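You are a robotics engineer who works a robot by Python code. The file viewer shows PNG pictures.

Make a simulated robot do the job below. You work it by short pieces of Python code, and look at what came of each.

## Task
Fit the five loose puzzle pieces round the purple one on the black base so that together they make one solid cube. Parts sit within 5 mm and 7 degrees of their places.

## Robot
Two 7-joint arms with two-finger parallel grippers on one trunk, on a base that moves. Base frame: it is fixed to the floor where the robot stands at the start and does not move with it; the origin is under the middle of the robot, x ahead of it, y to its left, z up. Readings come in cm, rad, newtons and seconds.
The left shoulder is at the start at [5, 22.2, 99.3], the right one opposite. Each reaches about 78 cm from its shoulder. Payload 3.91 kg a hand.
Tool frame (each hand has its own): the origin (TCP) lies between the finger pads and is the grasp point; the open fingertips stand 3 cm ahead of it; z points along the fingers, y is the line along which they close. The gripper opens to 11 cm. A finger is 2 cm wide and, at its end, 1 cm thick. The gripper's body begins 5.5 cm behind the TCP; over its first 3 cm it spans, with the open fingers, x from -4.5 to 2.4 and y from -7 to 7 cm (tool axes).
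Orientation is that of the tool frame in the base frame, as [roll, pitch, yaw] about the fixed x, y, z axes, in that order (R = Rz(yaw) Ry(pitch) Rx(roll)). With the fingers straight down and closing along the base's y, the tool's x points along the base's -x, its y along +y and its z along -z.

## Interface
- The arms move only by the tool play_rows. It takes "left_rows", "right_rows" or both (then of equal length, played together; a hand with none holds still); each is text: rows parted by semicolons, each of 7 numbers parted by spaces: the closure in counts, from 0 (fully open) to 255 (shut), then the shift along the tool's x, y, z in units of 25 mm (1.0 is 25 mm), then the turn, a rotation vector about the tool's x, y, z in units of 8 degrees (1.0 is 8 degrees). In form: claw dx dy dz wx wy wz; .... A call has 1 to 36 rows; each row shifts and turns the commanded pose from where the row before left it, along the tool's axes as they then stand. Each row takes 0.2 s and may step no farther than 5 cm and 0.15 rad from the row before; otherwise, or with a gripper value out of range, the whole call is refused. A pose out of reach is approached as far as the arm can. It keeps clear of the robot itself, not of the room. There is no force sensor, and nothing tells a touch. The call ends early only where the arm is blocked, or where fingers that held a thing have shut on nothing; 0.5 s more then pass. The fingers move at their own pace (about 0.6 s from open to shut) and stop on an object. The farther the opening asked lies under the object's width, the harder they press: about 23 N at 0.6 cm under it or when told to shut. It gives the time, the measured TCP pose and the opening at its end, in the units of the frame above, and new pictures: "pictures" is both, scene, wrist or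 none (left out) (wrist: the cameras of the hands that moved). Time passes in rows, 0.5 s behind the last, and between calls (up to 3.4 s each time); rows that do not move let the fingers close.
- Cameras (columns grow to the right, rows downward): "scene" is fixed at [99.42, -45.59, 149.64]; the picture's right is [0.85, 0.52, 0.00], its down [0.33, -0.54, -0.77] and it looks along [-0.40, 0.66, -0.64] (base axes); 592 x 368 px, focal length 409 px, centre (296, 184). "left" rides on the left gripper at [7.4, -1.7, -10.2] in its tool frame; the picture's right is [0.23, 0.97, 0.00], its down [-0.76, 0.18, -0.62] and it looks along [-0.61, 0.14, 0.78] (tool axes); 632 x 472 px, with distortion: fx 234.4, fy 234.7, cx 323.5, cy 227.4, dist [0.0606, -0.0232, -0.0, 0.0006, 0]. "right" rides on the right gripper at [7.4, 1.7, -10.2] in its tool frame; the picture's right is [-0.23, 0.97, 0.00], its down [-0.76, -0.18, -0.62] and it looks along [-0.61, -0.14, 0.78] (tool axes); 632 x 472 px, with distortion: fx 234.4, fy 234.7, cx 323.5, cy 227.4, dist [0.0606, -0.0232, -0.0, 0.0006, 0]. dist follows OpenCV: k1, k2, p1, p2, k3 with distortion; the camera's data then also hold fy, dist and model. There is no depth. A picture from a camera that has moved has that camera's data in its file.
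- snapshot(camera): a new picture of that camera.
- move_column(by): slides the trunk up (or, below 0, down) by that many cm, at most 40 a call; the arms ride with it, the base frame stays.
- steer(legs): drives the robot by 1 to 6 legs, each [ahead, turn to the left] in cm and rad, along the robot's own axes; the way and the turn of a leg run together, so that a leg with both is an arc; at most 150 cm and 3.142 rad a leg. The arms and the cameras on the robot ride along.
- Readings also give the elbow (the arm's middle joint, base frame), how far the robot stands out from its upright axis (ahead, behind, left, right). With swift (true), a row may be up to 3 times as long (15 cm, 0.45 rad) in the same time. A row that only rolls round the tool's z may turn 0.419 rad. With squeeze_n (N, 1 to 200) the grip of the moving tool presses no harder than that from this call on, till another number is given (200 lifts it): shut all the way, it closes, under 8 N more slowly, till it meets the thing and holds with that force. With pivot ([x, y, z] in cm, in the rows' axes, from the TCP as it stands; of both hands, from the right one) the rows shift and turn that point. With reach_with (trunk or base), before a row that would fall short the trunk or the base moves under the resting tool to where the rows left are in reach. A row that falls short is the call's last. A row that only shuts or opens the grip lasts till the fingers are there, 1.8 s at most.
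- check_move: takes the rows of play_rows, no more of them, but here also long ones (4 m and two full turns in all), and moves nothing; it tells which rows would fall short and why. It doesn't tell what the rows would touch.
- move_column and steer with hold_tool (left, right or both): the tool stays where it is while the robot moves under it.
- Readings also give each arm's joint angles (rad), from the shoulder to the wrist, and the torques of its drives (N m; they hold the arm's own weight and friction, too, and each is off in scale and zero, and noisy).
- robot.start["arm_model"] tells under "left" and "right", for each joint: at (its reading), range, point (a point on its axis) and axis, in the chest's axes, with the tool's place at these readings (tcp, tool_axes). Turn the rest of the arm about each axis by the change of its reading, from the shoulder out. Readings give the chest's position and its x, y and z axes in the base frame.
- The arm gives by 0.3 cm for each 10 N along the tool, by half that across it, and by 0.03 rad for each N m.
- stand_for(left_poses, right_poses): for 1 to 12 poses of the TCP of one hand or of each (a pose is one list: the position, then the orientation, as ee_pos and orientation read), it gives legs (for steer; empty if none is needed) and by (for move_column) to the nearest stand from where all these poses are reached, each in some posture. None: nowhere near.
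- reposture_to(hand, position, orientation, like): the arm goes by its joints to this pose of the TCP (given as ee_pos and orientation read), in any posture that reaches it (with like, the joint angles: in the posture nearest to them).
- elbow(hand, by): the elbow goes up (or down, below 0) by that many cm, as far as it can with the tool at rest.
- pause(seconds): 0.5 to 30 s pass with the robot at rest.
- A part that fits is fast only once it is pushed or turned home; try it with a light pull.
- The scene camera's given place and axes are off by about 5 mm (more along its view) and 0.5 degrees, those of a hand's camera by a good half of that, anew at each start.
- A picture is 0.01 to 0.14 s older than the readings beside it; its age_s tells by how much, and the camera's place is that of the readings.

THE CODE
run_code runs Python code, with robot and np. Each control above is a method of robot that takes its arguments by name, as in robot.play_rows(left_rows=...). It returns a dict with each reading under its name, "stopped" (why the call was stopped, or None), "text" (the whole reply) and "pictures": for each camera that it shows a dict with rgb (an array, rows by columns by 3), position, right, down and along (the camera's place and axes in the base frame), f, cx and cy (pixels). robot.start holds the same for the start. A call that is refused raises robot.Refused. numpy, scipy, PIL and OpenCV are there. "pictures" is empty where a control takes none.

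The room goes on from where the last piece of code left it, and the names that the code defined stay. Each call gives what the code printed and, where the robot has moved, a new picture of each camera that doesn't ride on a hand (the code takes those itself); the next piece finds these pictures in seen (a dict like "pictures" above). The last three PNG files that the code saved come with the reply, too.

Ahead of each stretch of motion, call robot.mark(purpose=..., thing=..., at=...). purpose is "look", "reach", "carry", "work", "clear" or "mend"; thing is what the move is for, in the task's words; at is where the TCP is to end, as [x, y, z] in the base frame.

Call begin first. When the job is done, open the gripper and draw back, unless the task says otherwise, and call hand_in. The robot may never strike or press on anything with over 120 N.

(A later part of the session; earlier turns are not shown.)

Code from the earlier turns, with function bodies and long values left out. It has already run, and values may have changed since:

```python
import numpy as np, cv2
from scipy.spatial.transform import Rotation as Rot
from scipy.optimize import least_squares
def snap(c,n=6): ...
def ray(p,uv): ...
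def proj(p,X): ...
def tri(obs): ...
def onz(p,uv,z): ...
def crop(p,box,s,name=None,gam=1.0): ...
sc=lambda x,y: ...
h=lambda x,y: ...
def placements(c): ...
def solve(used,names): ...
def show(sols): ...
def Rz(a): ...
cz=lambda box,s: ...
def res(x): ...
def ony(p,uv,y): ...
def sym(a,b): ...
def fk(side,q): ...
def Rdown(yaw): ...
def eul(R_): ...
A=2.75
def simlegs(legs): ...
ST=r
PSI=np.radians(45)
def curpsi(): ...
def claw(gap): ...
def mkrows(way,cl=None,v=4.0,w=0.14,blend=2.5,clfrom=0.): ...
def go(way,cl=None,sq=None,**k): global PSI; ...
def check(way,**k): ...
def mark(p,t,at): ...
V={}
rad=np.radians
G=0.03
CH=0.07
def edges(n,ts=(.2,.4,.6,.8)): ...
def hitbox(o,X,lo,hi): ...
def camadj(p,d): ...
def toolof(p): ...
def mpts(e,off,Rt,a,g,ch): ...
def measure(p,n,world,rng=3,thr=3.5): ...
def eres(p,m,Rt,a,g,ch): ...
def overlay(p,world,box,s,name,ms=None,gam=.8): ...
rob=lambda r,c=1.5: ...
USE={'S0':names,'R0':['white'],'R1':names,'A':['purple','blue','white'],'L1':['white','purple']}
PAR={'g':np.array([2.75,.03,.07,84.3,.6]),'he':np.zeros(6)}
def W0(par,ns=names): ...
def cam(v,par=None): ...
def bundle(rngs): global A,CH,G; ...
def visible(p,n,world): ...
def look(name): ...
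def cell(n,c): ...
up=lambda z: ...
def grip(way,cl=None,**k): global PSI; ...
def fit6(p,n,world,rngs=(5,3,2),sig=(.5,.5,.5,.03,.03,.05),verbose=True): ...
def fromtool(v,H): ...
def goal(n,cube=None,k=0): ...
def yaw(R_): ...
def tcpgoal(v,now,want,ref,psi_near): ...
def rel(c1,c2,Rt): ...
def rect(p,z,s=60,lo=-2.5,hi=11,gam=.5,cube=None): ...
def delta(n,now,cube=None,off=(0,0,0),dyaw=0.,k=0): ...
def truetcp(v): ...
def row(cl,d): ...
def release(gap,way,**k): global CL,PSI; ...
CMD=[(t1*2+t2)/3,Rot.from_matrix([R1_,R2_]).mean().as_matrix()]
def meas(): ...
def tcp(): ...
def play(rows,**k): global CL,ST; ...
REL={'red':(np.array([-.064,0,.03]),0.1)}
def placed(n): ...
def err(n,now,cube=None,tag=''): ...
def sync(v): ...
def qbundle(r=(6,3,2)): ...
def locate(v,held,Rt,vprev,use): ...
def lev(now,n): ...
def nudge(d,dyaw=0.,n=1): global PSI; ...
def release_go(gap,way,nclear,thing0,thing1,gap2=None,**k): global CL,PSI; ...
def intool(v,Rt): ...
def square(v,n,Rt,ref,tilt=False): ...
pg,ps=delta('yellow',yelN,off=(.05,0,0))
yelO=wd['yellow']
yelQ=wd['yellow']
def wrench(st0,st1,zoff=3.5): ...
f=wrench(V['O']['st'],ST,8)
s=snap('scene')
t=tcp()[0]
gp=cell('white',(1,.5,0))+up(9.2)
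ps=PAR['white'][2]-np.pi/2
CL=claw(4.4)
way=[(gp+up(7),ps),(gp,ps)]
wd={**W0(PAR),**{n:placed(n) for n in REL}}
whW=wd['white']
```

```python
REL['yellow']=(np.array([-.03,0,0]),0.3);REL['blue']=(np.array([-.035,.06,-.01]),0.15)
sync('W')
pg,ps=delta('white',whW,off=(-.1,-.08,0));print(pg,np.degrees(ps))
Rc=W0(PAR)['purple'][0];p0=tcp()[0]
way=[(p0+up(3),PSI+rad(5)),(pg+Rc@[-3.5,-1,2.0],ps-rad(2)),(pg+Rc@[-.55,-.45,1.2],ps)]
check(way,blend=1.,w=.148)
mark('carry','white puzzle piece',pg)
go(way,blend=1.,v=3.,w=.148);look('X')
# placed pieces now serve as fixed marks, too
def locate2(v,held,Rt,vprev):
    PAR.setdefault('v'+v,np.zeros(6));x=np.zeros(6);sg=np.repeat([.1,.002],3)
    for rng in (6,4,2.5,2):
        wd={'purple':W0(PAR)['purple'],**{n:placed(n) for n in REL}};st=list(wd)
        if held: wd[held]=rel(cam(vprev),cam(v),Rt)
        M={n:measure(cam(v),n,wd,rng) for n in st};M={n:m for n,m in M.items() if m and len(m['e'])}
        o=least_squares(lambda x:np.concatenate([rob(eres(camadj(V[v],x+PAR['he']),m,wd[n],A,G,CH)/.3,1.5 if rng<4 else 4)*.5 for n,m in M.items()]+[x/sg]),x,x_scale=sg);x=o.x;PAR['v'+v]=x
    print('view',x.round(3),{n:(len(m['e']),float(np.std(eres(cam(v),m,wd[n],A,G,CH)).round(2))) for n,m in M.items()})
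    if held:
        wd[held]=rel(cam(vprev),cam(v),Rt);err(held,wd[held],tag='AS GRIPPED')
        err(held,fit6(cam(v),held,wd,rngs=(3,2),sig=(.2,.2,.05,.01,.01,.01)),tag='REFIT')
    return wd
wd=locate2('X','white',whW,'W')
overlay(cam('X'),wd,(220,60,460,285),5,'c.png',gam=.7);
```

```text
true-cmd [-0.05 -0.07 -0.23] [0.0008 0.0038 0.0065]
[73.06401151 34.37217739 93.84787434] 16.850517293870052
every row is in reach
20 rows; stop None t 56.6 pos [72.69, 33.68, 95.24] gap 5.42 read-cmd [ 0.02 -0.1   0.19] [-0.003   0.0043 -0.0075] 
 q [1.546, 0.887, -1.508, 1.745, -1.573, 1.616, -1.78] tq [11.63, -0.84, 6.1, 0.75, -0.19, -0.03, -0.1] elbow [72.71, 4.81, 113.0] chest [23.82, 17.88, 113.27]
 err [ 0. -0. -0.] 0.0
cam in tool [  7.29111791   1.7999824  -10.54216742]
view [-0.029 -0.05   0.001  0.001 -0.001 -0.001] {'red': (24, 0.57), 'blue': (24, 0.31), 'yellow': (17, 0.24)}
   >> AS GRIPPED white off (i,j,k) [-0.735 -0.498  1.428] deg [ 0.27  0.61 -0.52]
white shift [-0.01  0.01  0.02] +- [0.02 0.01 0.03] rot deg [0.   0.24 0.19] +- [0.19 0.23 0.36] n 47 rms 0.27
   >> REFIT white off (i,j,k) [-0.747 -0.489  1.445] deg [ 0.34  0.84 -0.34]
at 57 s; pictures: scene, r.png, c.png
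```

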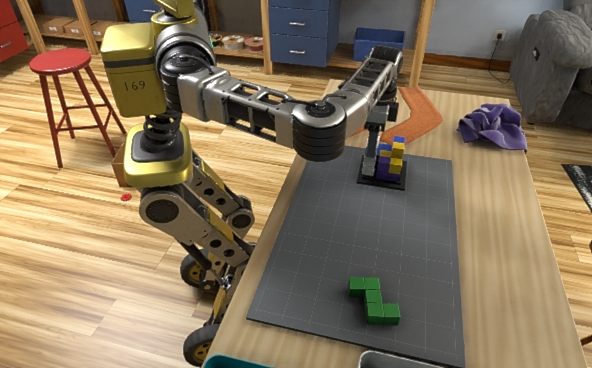

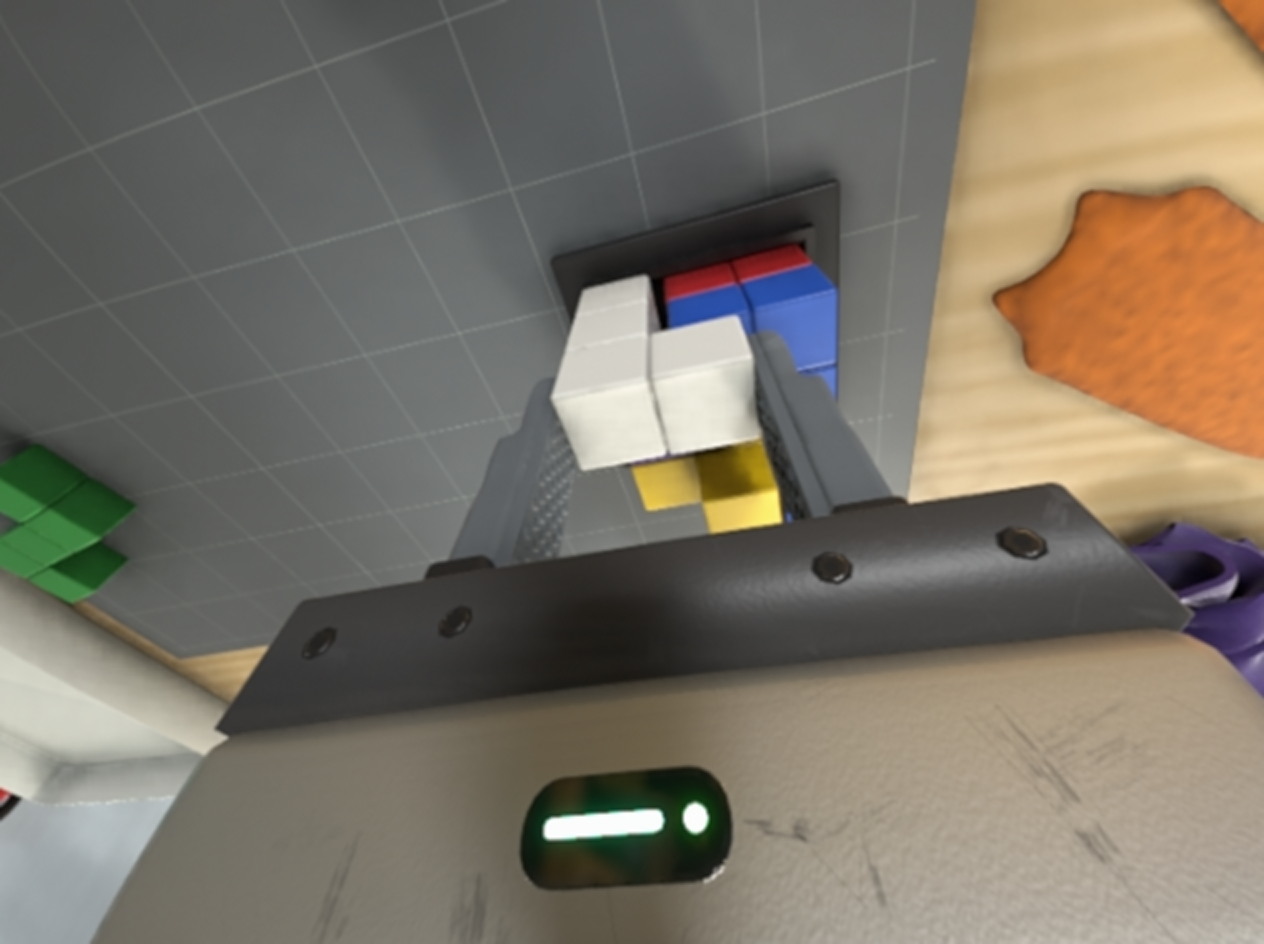

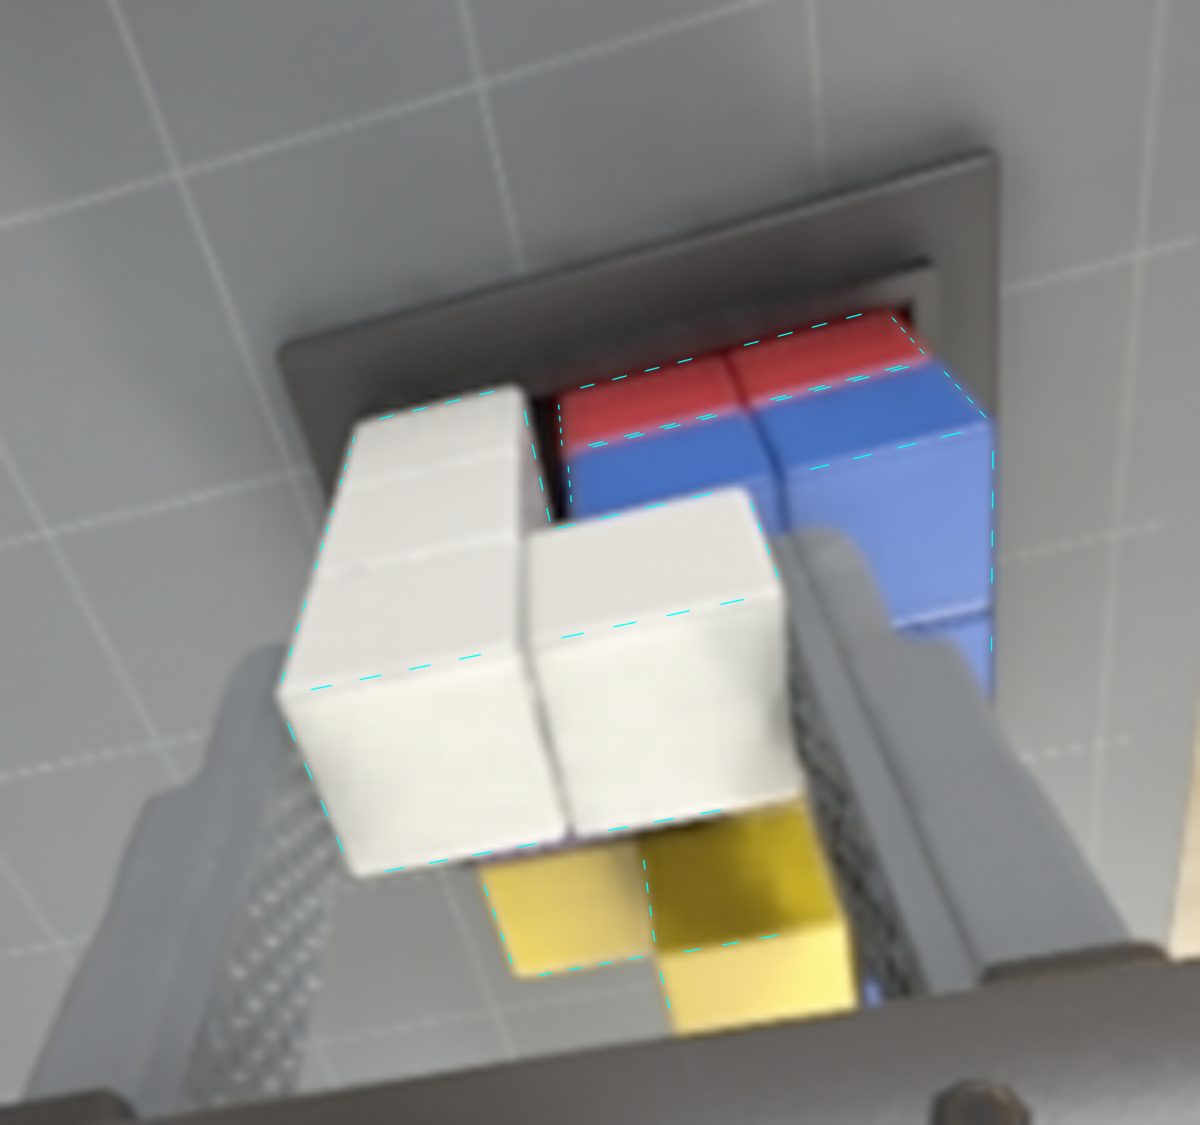

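```python
def nudge2(d,rot=(0,0,0),below=4.,n=1):
    global PSI
    Rc=W0(PAR)['purple'][0];PSI+=rad(rot[2]);w_=Rc@rad(np.array(rot,float));dd=Rc@np.array(d)-np.cross(w_,up(-below))
    play(['%d '%CL+' '.join('%.5f'%x for x in np.r_[CMD[1].T@dd/2.5,np.degrees(CMD[1].T@w_)/8]/n)]*n)
mark('carry','white puzzle piece',pg)
nudge2([.66,.43,-.7],(-.25,-.55,.15),n=2);look('Y');wrench(V['X']['st'],ST,7)
wd=locate2('Y','white',whW,'W')
overlay(cam('Y'),wd,(220,60,460,285),5,'c.png',gam=.7);
```

```text
2 rows; stop None t 57.4 pos [73.14, 34.23, 94.4] gap 5.42 read-cmd [ 0.01 -0.16  0.05] [-0.0022  0.0031 -0.0042] 
 q [1.534, 0.869, -1.518, 1.719, -1.597, 1.602, -1.798] tq [10.82, -0.14, 5.99, 0.88, -0.19, -0.12, -0.06] elbow [72.78, 5.49, 112.76] chest [23.81, 17.88, 113.27]
cam in tool [  7.31453141   1.75052394 -10.3596062 ]
force on hand (i,j,k) [-0.  -0.3  1. ] moment [-0.01  0.01  0.04] dtq [-0.81  0.7  -0.11  0.13  0.   -0.09  0.04]
view [-0.122 -0.048  0.003  0.001 -0.001 -0.002] {'red': (24, 0.49), 'blue': (24, 0.27), 'yellow': (16, 0.39)}
   >> AS GRIPPED white off (i,j,k) [-0.097 -0.215  0.557] deg [-0.17  0.06 -0.02]
white shift [-0.01 -0.    0.02] +- [0.02 0.01 0.03] rot deg [-0.18  0.22  0.09] +- [0.22 0.24 0.36] n 44 rms 0.27
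   >> REFIT white off (i,j,k) [-0.103 -0.213  0.573] deg [-0.28  0.32  0.06]
at 57 s; pictures: scene, r.png, c.png
```

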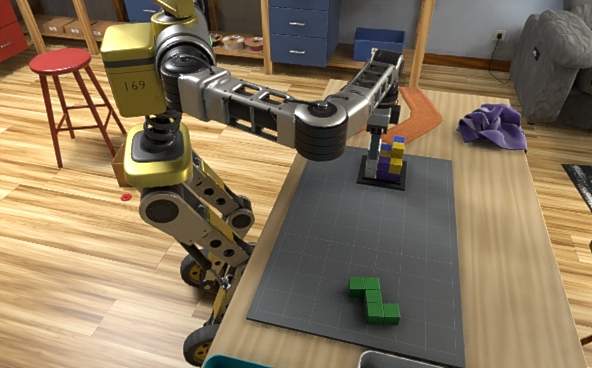

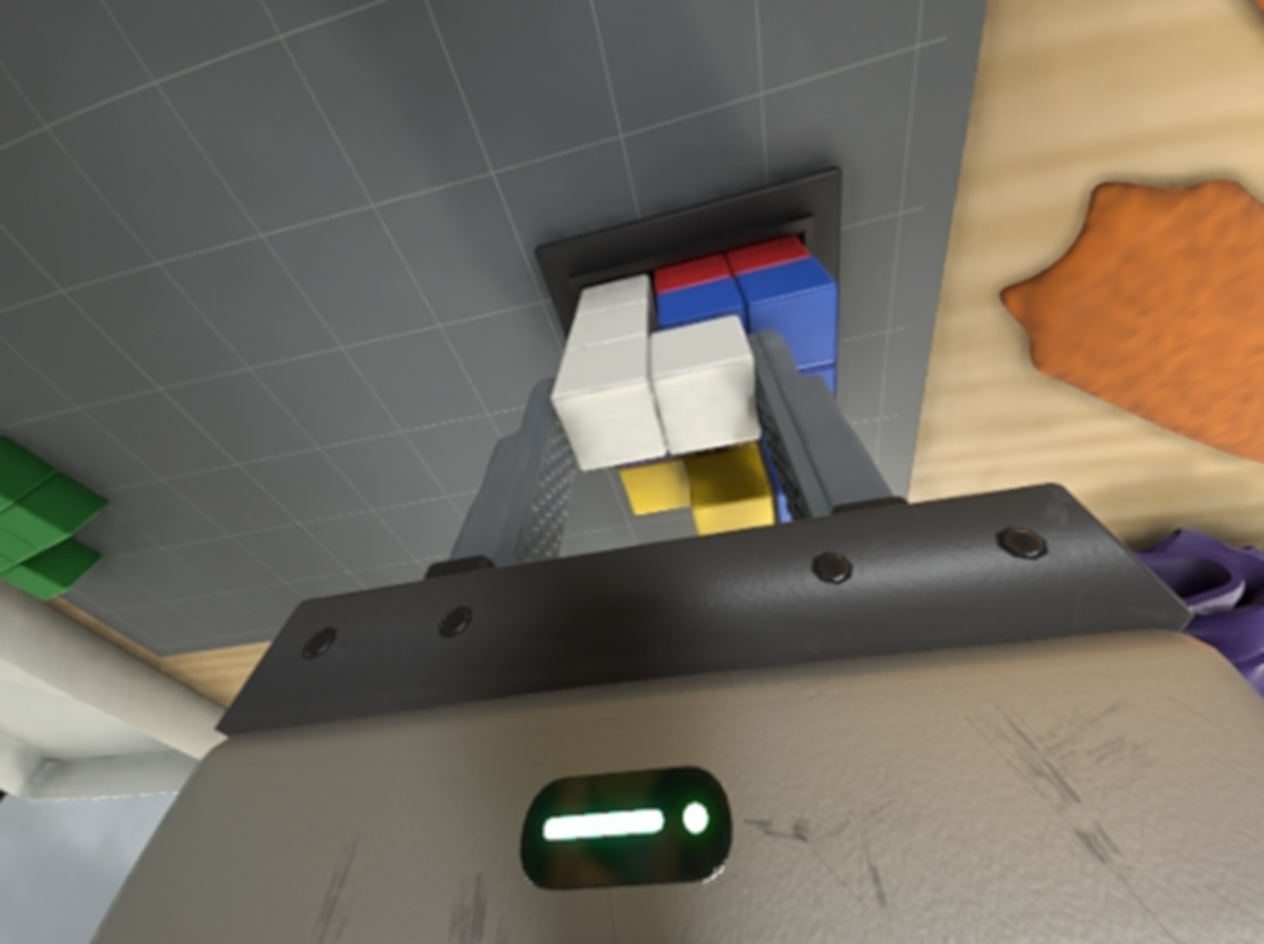

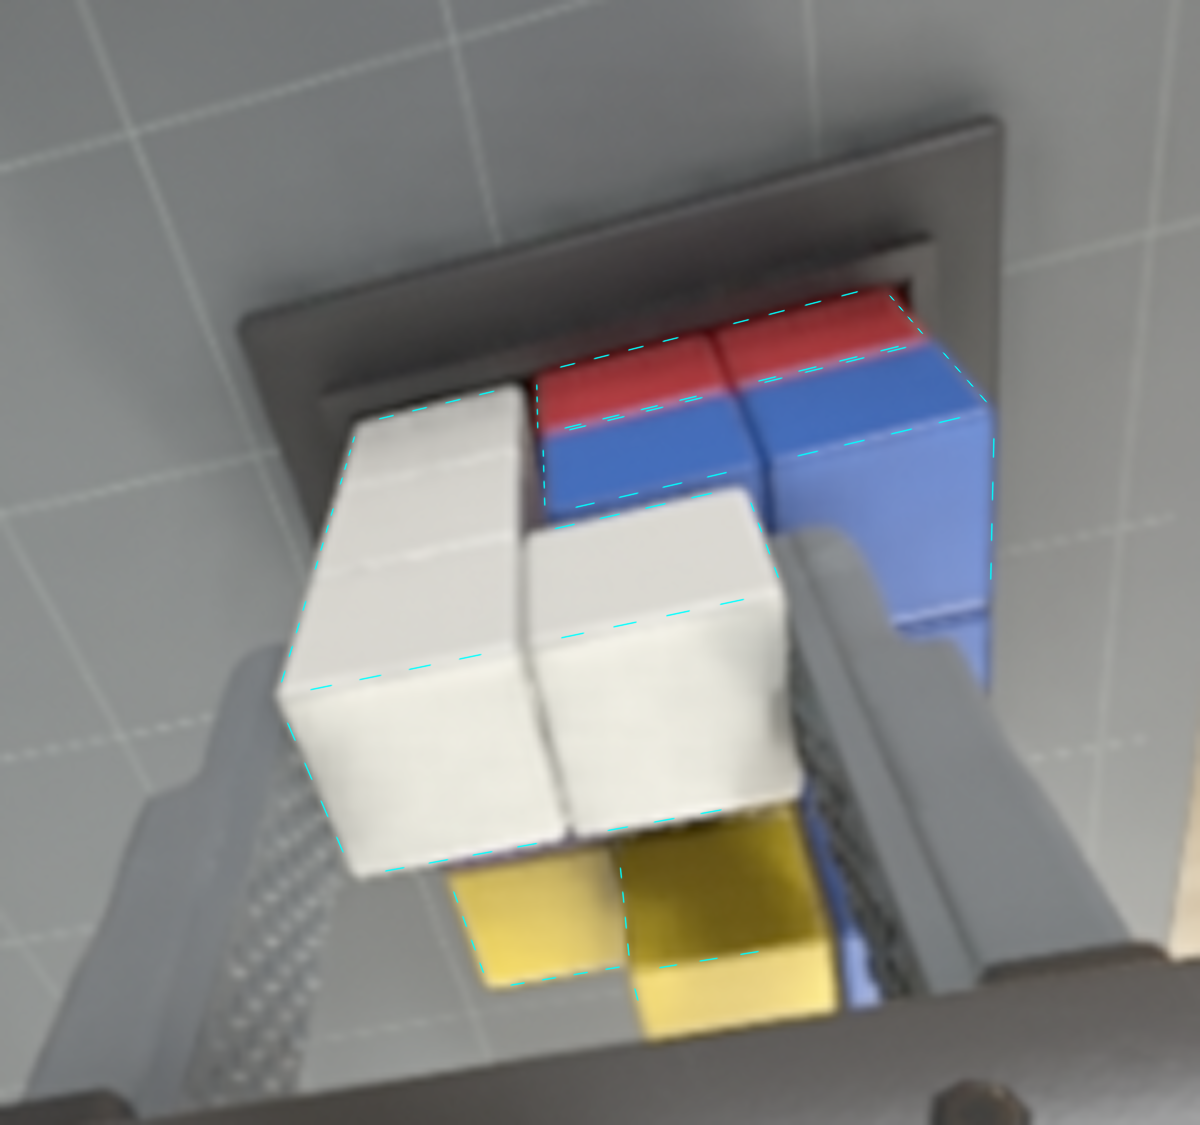

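```python
Rc=W0(PAR)['purple'][0]
mark('carry','white puzzle piece',pg)
play([row(255,Rc@[0,.13,-.08]),row(255,Rc@[0,0,-.25]),row(255,Rc@[0,0,-.2])]);look('Z');wrench(V['X']['st'],ST,7)
wd=locate2('Z','white',whW,'W')
overlay(cam('Z'),wd,(220,60,460,285),5,'c.png',gam=.7);
```

```text
3 rows; stop None t 58.3 pos [73.0, 34.37, 93.91] gap 5.42 read-cmd [-0.1  -0.15  0.09] [-0.0025  0.004  -0.0022] 
 q [1.527, 0.864, -1.522, 1.717, -1.604, 1.595, -1.794] tq [10.73, -0.82, 5.94, 0.9, 0.04, -0.02, -0.06] elbow [72.61, 5.85, 112.52] chest [23.82, 17.89, 113.27]
cam in tool [  7.48309562   1.60905793 -10.56061717]
force on hand (i,j,k) [ 0.8 -0.1  0.7] moment [-0.01 -0.01  0.04] dtq [-0.9   0.02 -0.16  0.15  0.23  0.01  0.04]
view [ 0.131 -0.008  0.09   0.     0.    -0.   ] {'purple': (4, 0.12), 'red': (20, 0.54), 'blue': (24, 0.75), 'yellow': (20, 0.25)}
   >> AS GRIPPED white off (i,j,k) [-0.086 -0.006  0.206] deg [-0.17 -0.11 -0.07]
white shift [ 0.01 -0.01  0.02] +- [0.02 0.01 0.03] rot deg [-0.26 -0.15  0.01] +- [0.24 0.25 0.36] n 43 rms 0.3
   >> REFIT white off (i,j,k) [-0.081 -0.013  0.223] deg [-0.47 -0.18 -0.06]
at 58 s; pictures: scene, r.png, c.png
```

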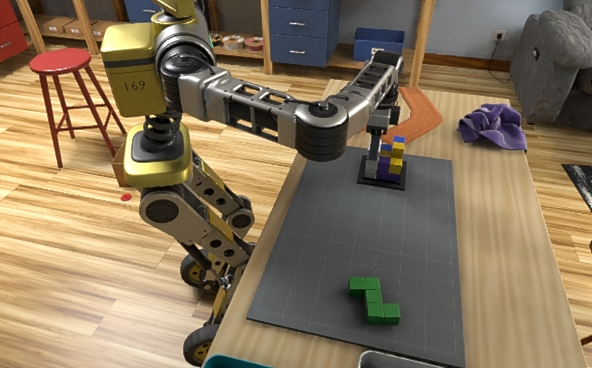

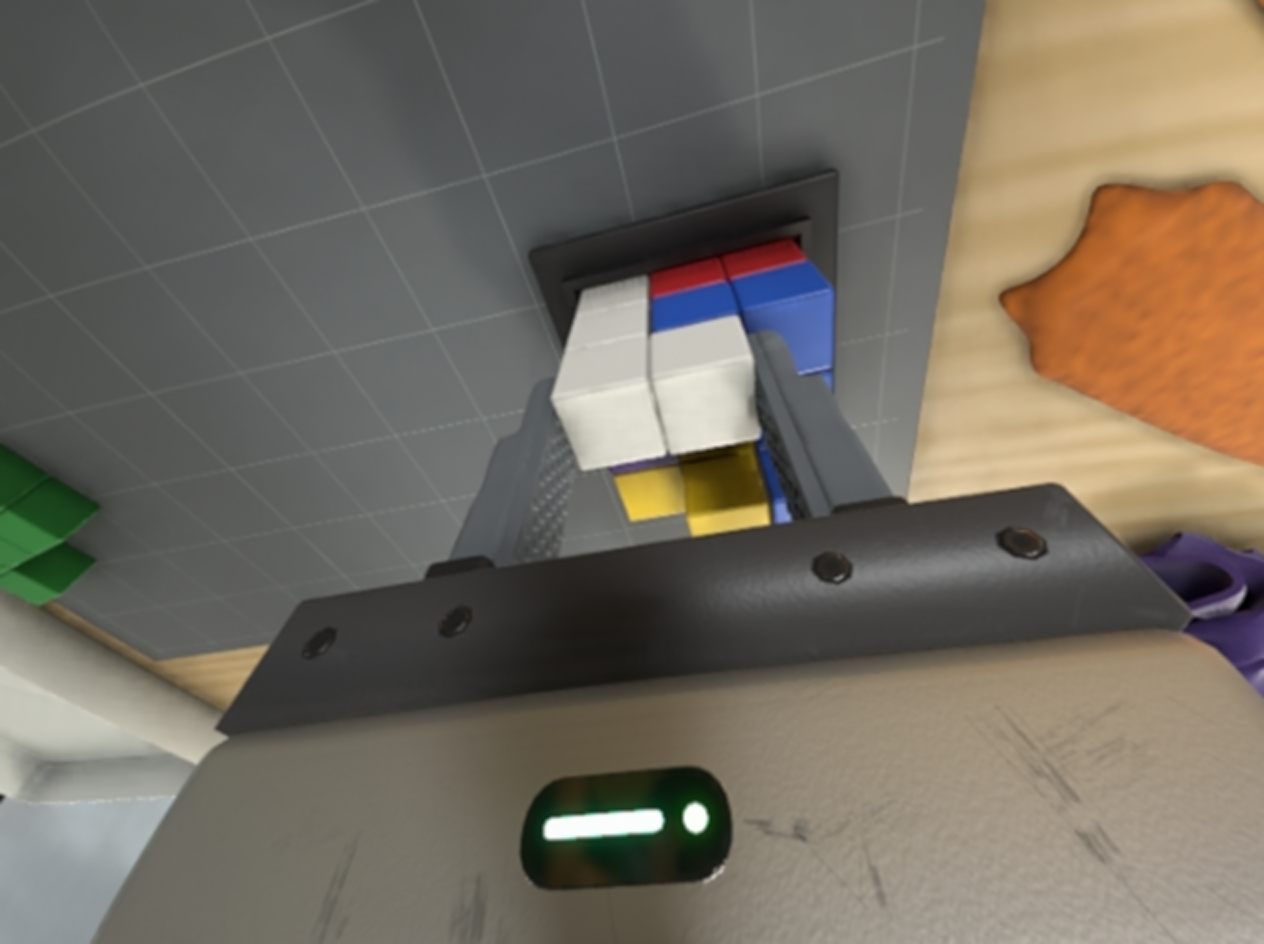

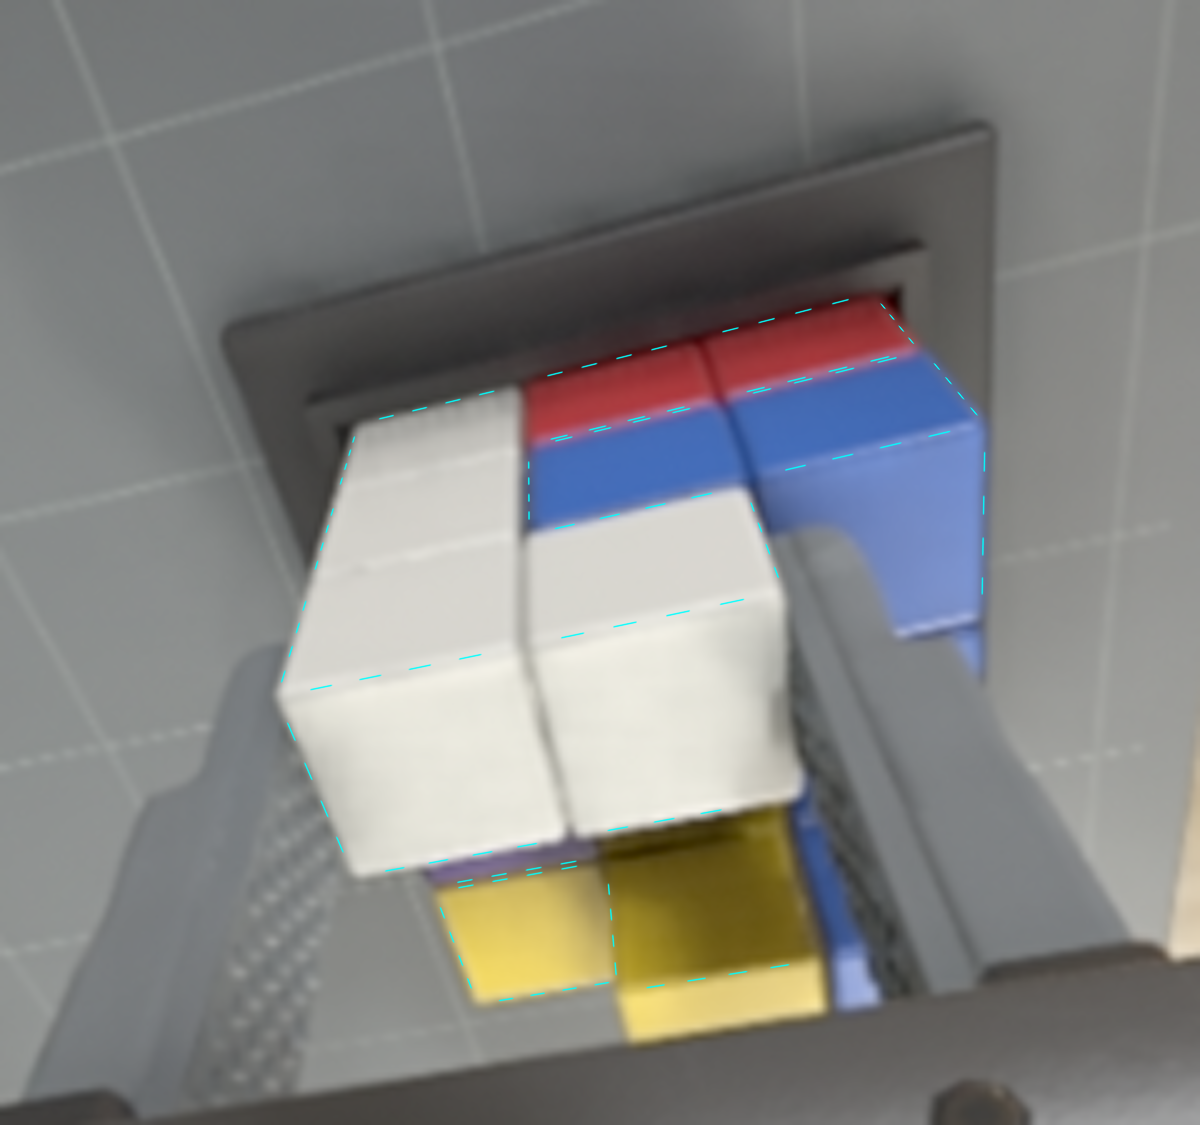

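```python
play([row(255,Rc@[0,-.03,-.12])]);wrench(V['X']['st'],ST,7)
REL['white']=(np.array([-.08,-.04,0]),0.)
t=tcp()[0];CL=claw(7.2);mark('clear','white puzzle piece',t+up(6.5))
play([row(CL,[0,0,0])]+mkrows([(t+up(6.5),PSI)],v=4));look('AA')
wd=locate2('AA',None,None,None)
for n in REL: err(n,fit6(cam('AA'),n,wd,rngs=(3,2),sig=(.15,.15,.05,.005,.005,.02),verbose=False))
overlay(cam('AA'),wd,(220,40,460,265),5,'c.png',gam=.8)
sync('AA')
gp=cell('green',(.5,1.5,0))+up(3.9);ps=PAR['green'][2];print(gp,np.degrees(ps))
check([(gp+up(12),ps),(gp,ps)]);check([(gp+up(12),ps-np.pi),(gp,ps-np.pi)])
def ikq(p,psi):
    C=np.array(ST['chest axes']).T;o=np.array(ST['chest position']);q0=np.array(ST['right_joint angles'])
    def f(q):
        t,R_,pts,_=fk('right',q);return np.r_[C@t+o-p,30*Rot.from_matrix(C@R_@Rdown(psi).T).as_rotvec(),.05*(pts[3][2]+1)]
    return least_squares(f,q0).x
print(ikq(gp,ps).round(3))
```

```text
1 rows; stop None t 58.7 pos [73.1, 34.39, 94.01] gap 5.42 read-cmd [-0.01 -0.1   0.31] [-0.0028  0.005  -0.0032] 
 q [1.525, 0.864, -1.522, 1.716, -1.606, 1.592, -1.796] tq [10.75, -0.94, 6.09, 0.72, -0.03, -0.04, -0.12] elbow [72.61, 5.85, 112.52] chest [23.82, 17.88, 113.27]
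force on hand (i,j,k) [ 0.5 -0.1  0.4] moment [-0.01 -0.03 -0.02] dtq [-0.88 -0.1  -0.01 -0.03  0.16 -0.01 -0.02]
5 rows; stop None t 60.4 pos [72.98, 34.53, 100.37] gap 7.15 read-cmd [-0.13  0.04  0.17] [ 0.002   0.0058 -0.0021] 
 q [1.662, 0.852, -1.494, 1.688, -1.489, 1.707, -1.801] tq [11.06, -1.66, 6.15, 0.15, -0.07, 0.01, -0.15] elbow [73.0, 6.02, 115.29] chest [23.85, 17.83, 113.11]
cam in tool [  7.53953356   1.79654587 -10.33115985]
view [-0.041  0.094  0.074 -0.001  0.     0.   ] {'purple': (6, 0.15), 'red': (18, 0.29), 'blue': (26, 0.32), 'yellow': (40, 0.33), 'white': (48, 0.26)}
   >>  red off (i,j,k) [-0.047  0.012  0.04 ] deg [ 0.01 -0.    0.13]
   >>  blue off (i,j,k) [-0.058  0.053 -0.013] deg [ 0.01 -0.08  0.34]
   >>  yellow off (i,j,k) [-0.068 -0.015  0.011] deg [-0.04 -0.06  0.03]
   >>  white off (i,j,k) [-0.072 -0.038  0.021] deg [-0.16 -0.04  0.17]
true-cmd [-0.12  0.    0.05] [ 0.003   0.0042 -0.0015]
[88.77373475 -1.40479317 87.87797653] 29.52628037847471
right hand would fall short: row 12, 15 (row 12: joint 7 at its end (1 is at the shoulder); short by 1.1 cm and 0.0 rad; another posture of the arm reaches the last pose; with reach_with the robot looks for a place from which the rows are in reach)
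every row is in reach
[ 1.844  1.65  -2.025  1.443 -1.569  1.388 -3.069]
at 60 s; pictures: scene, r.png, c.png
```

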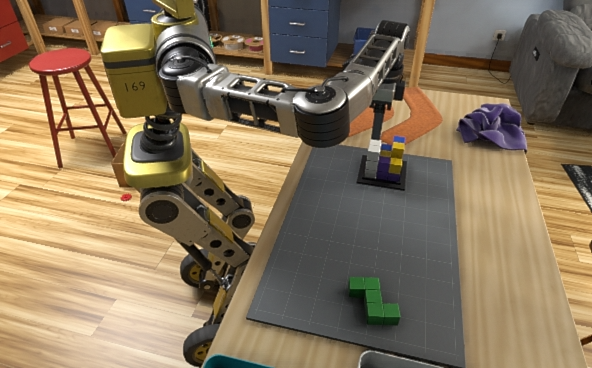

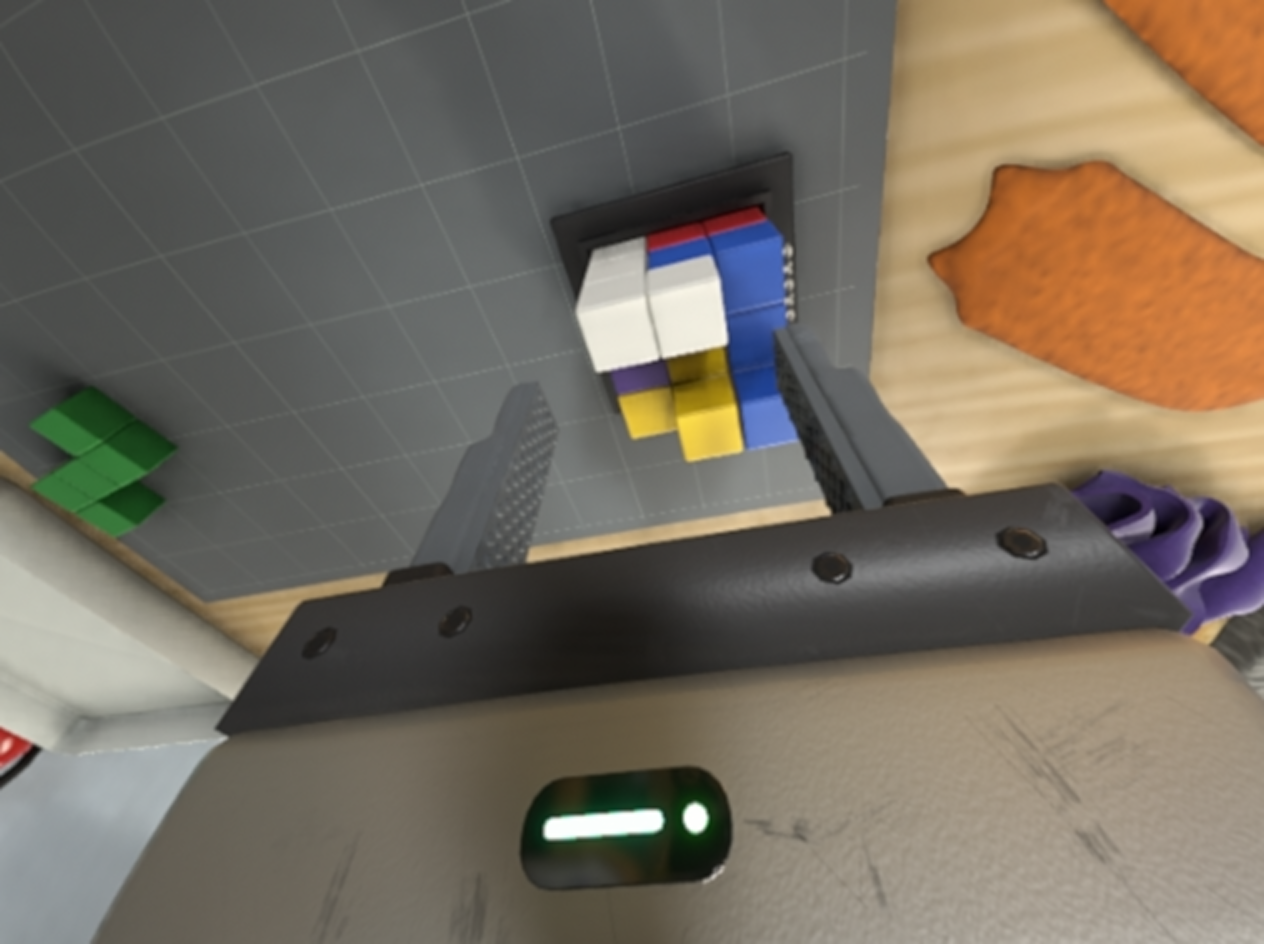

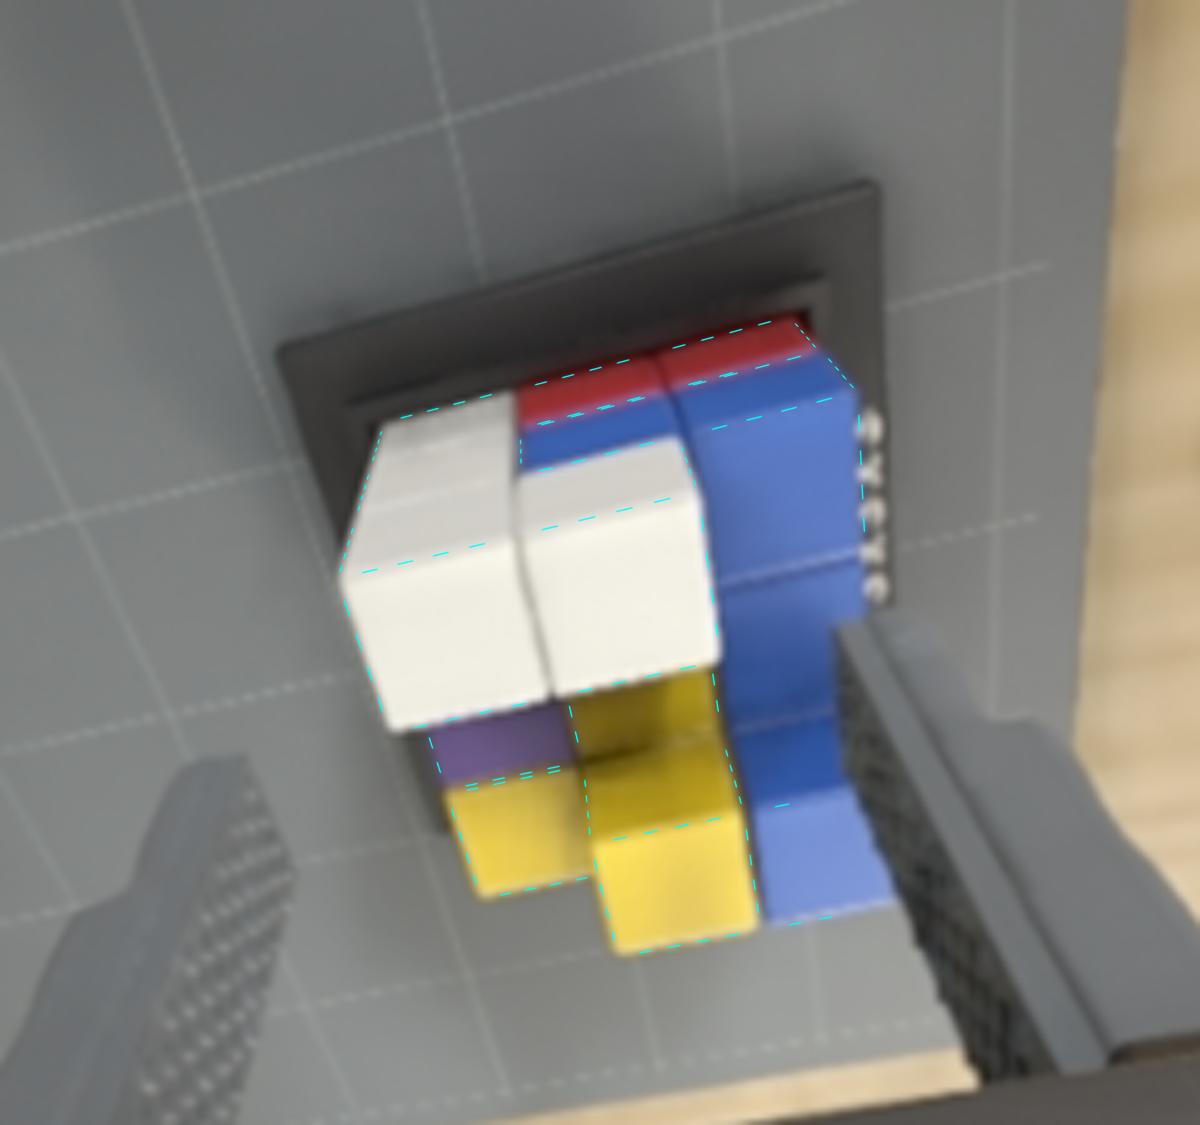

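```python
REL['yellow']=(np.array([-.045,-.005,0]),0.2);REL['white']=(np.array([-.075,-.04,0]),0.1);REL['blue']=(np.array([-.04,.06,-.01]),0.2)
ps=ps-np.pi
mark('reach','green puzzle piece',gp)
grip([(gp+up(8),ps),(gp,ps)],claw(10.6),v=3.5,w=.148,blend=1.5);look('AB')
PAR['vAB']=np.zeros(6)
wd=W0(PAR,['green']);wd['green']=fit6(cam('AB'),'green',wd,rngs=(6,4,3,2),sig=(.5,.5,.1,.006,.006,.05));grAB=wd['green'];square('AB','green',grAB,(.5,1.5,.5))
overlay(cam('AB'),wd,(220,60,460,285),5,'a.png');
```

```text
26 rows; stop None t 66.7 pos [88.9, -1.71, 87.98] gap 8.29 read-cmd [ 0.13 -0.31  0.1 ] [-0.0013 -0.003  -0.0033] 
 q [1.34, 1.646, -1.566, 1.443, -1.529, 1.347, 0.068] tq [3.69, 3.21, 5.97, 0.3, -0.17, -0.14, -0.14] elbow [64.13, -15.37, 113.35] chest [23.85, 17.83, 113.11]
 err [ 0.  0. -0.] 0.0
cam in tool [  7.29175618   1.76845339 -10.48197976]
green shift [-0.1  -0.16 -0.  ] +- [0.01 0.01 0.02] rot deg [-0.15  0.1  -0.06] +- [0.29 0.26 0.17] n 68 rms 0.28
in-hand angles [ 0.14 -0.36  0.02] ref [-0.149 -0.007  2.704]
at 67 s; pictures: scene, r.png, a.png
```

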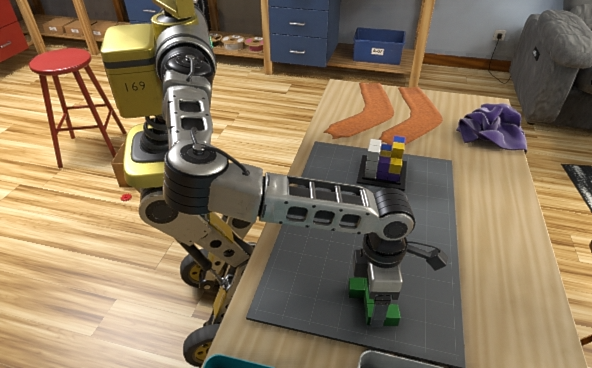

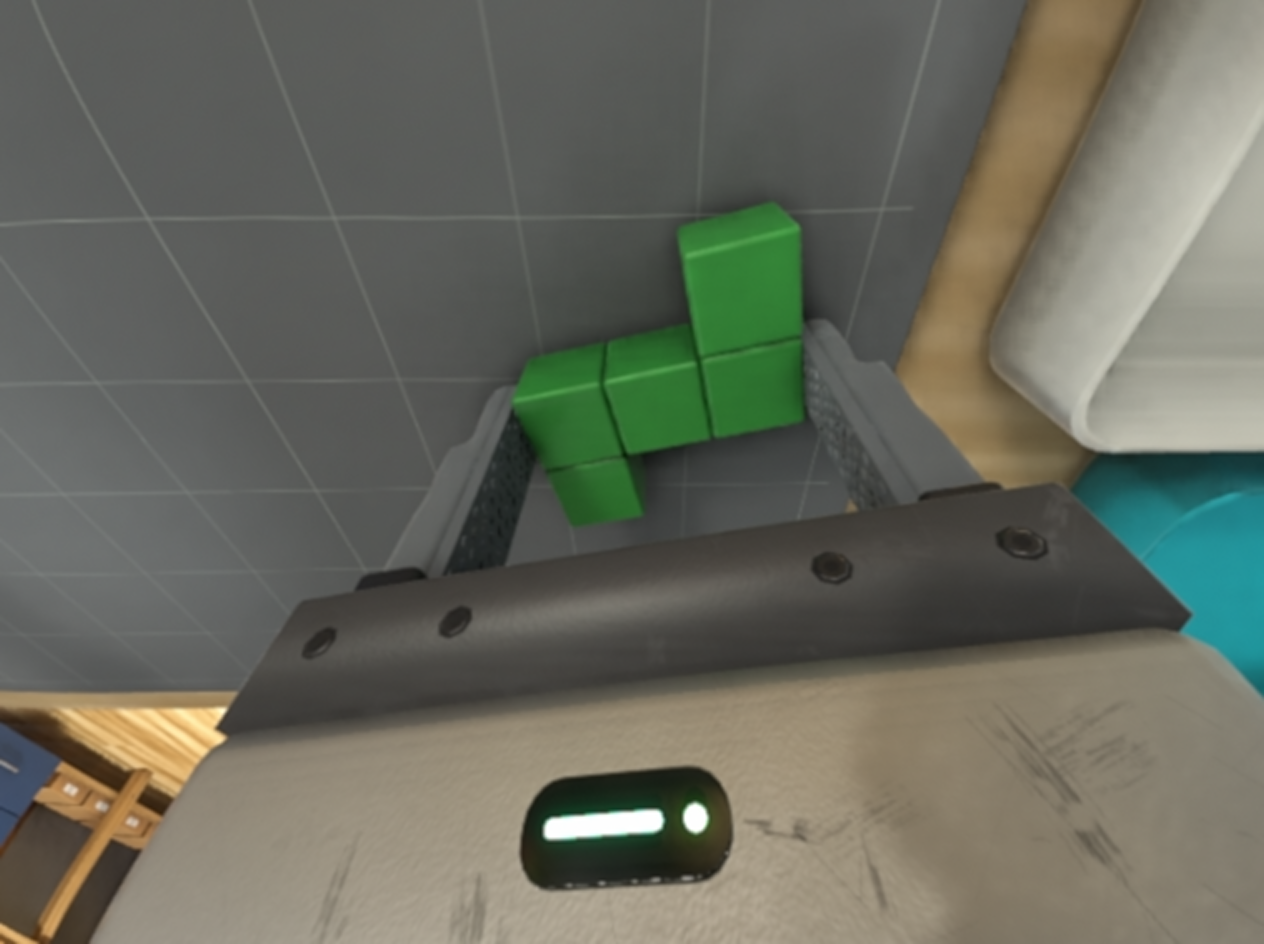

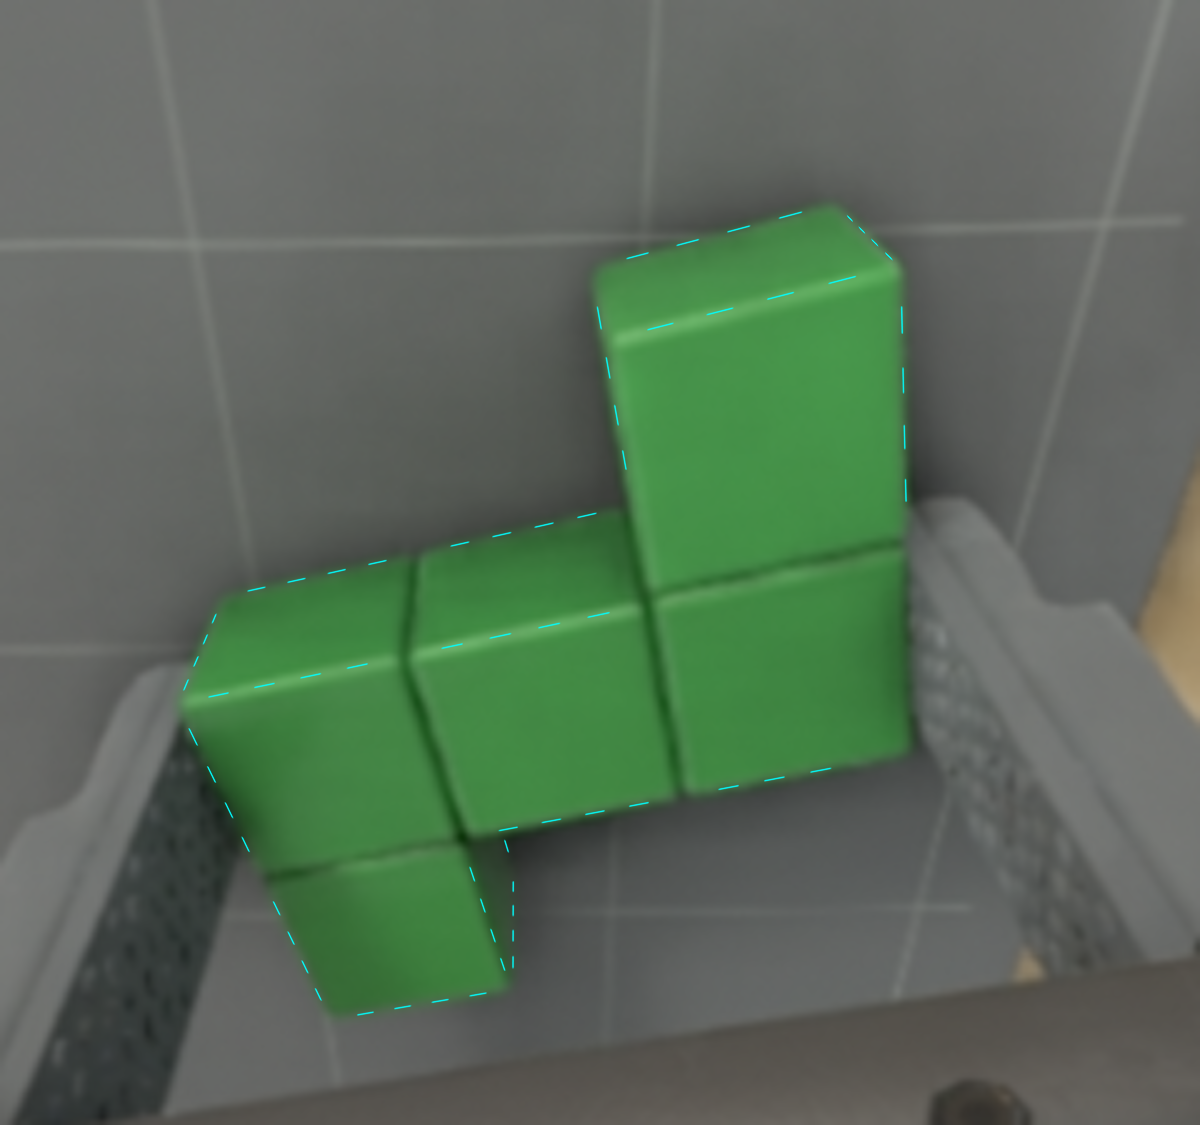

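```python
sync('AB')
pg,ps=delta('green',grAB,off=(-.06,-.02,0),k=1);print(pg,np.degrees(ps))
p0=tcp()[0]
way=[(p0+up(9),PSI),(pg+up(6.3),ps),(pg+up(3.6),ps)]
check(way,blend=2)
mark('carry','green puzzle piece',pg)
go(way,blend=2.,v=3.8);look('AC')
wd=locate2('AC','green',grAB,'AB')
overlay(cam('AC'),wd,(220,60,460,285),5,'c.png',gam=.8);
```

```text
true-cmd [ 0.02 -0.08  0.2 ] [-0.0017 -0.0049 -0.0007]
[75.4333634  36.56674731 94.46064394] -163.00803583677887
every row is in reach
16 rows; stop None t 70.3 pos [75.48, 36.47, 98.13] gap 8.29 read-cmd [ 0.05 -0.1   0.07] [-0.0011  0.0017  0.0004] 
 q [1.518, 0.778, -1.363, 1.541, -1.613, 1.742, 1.248] tq [12.15, 0.27, 6.23, 1.12, -0.15, -0.08, -0.14] elbow [72.57, 8.04, 112.32] chest [23.86, 17.83, 113.11]
 err [ 0. -0. -0.] -0.0
cam in tool [  7.38577514   1.82480687 -10.40937077]
view [-0.05  -0.087  0.044 -0.    -0.    -0.   ] {'purple': (2, 0.05), 'red': (7, 0.08), 'blue': (26, 0.38), 'yellow': (42, 0.45)}
   >> AS GRIPPED green off (i,j,k) [-0.038 -0.187  3.668] deg [0.01 0.56 0.11]
green shift [-0.    0.   -0.01] +- [0.01 0.01 0.02] rot deg [-0.11  0.24 -0.02] +- [0.36 0.32 0.16] n 69 rms 0.3
   >> REFIT green off (i,j,k) [-0.04  -0.182  3.657] deg [-0.02  0.82  0.09]
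at 70 s; pictures: scene, r.png, c.png
```

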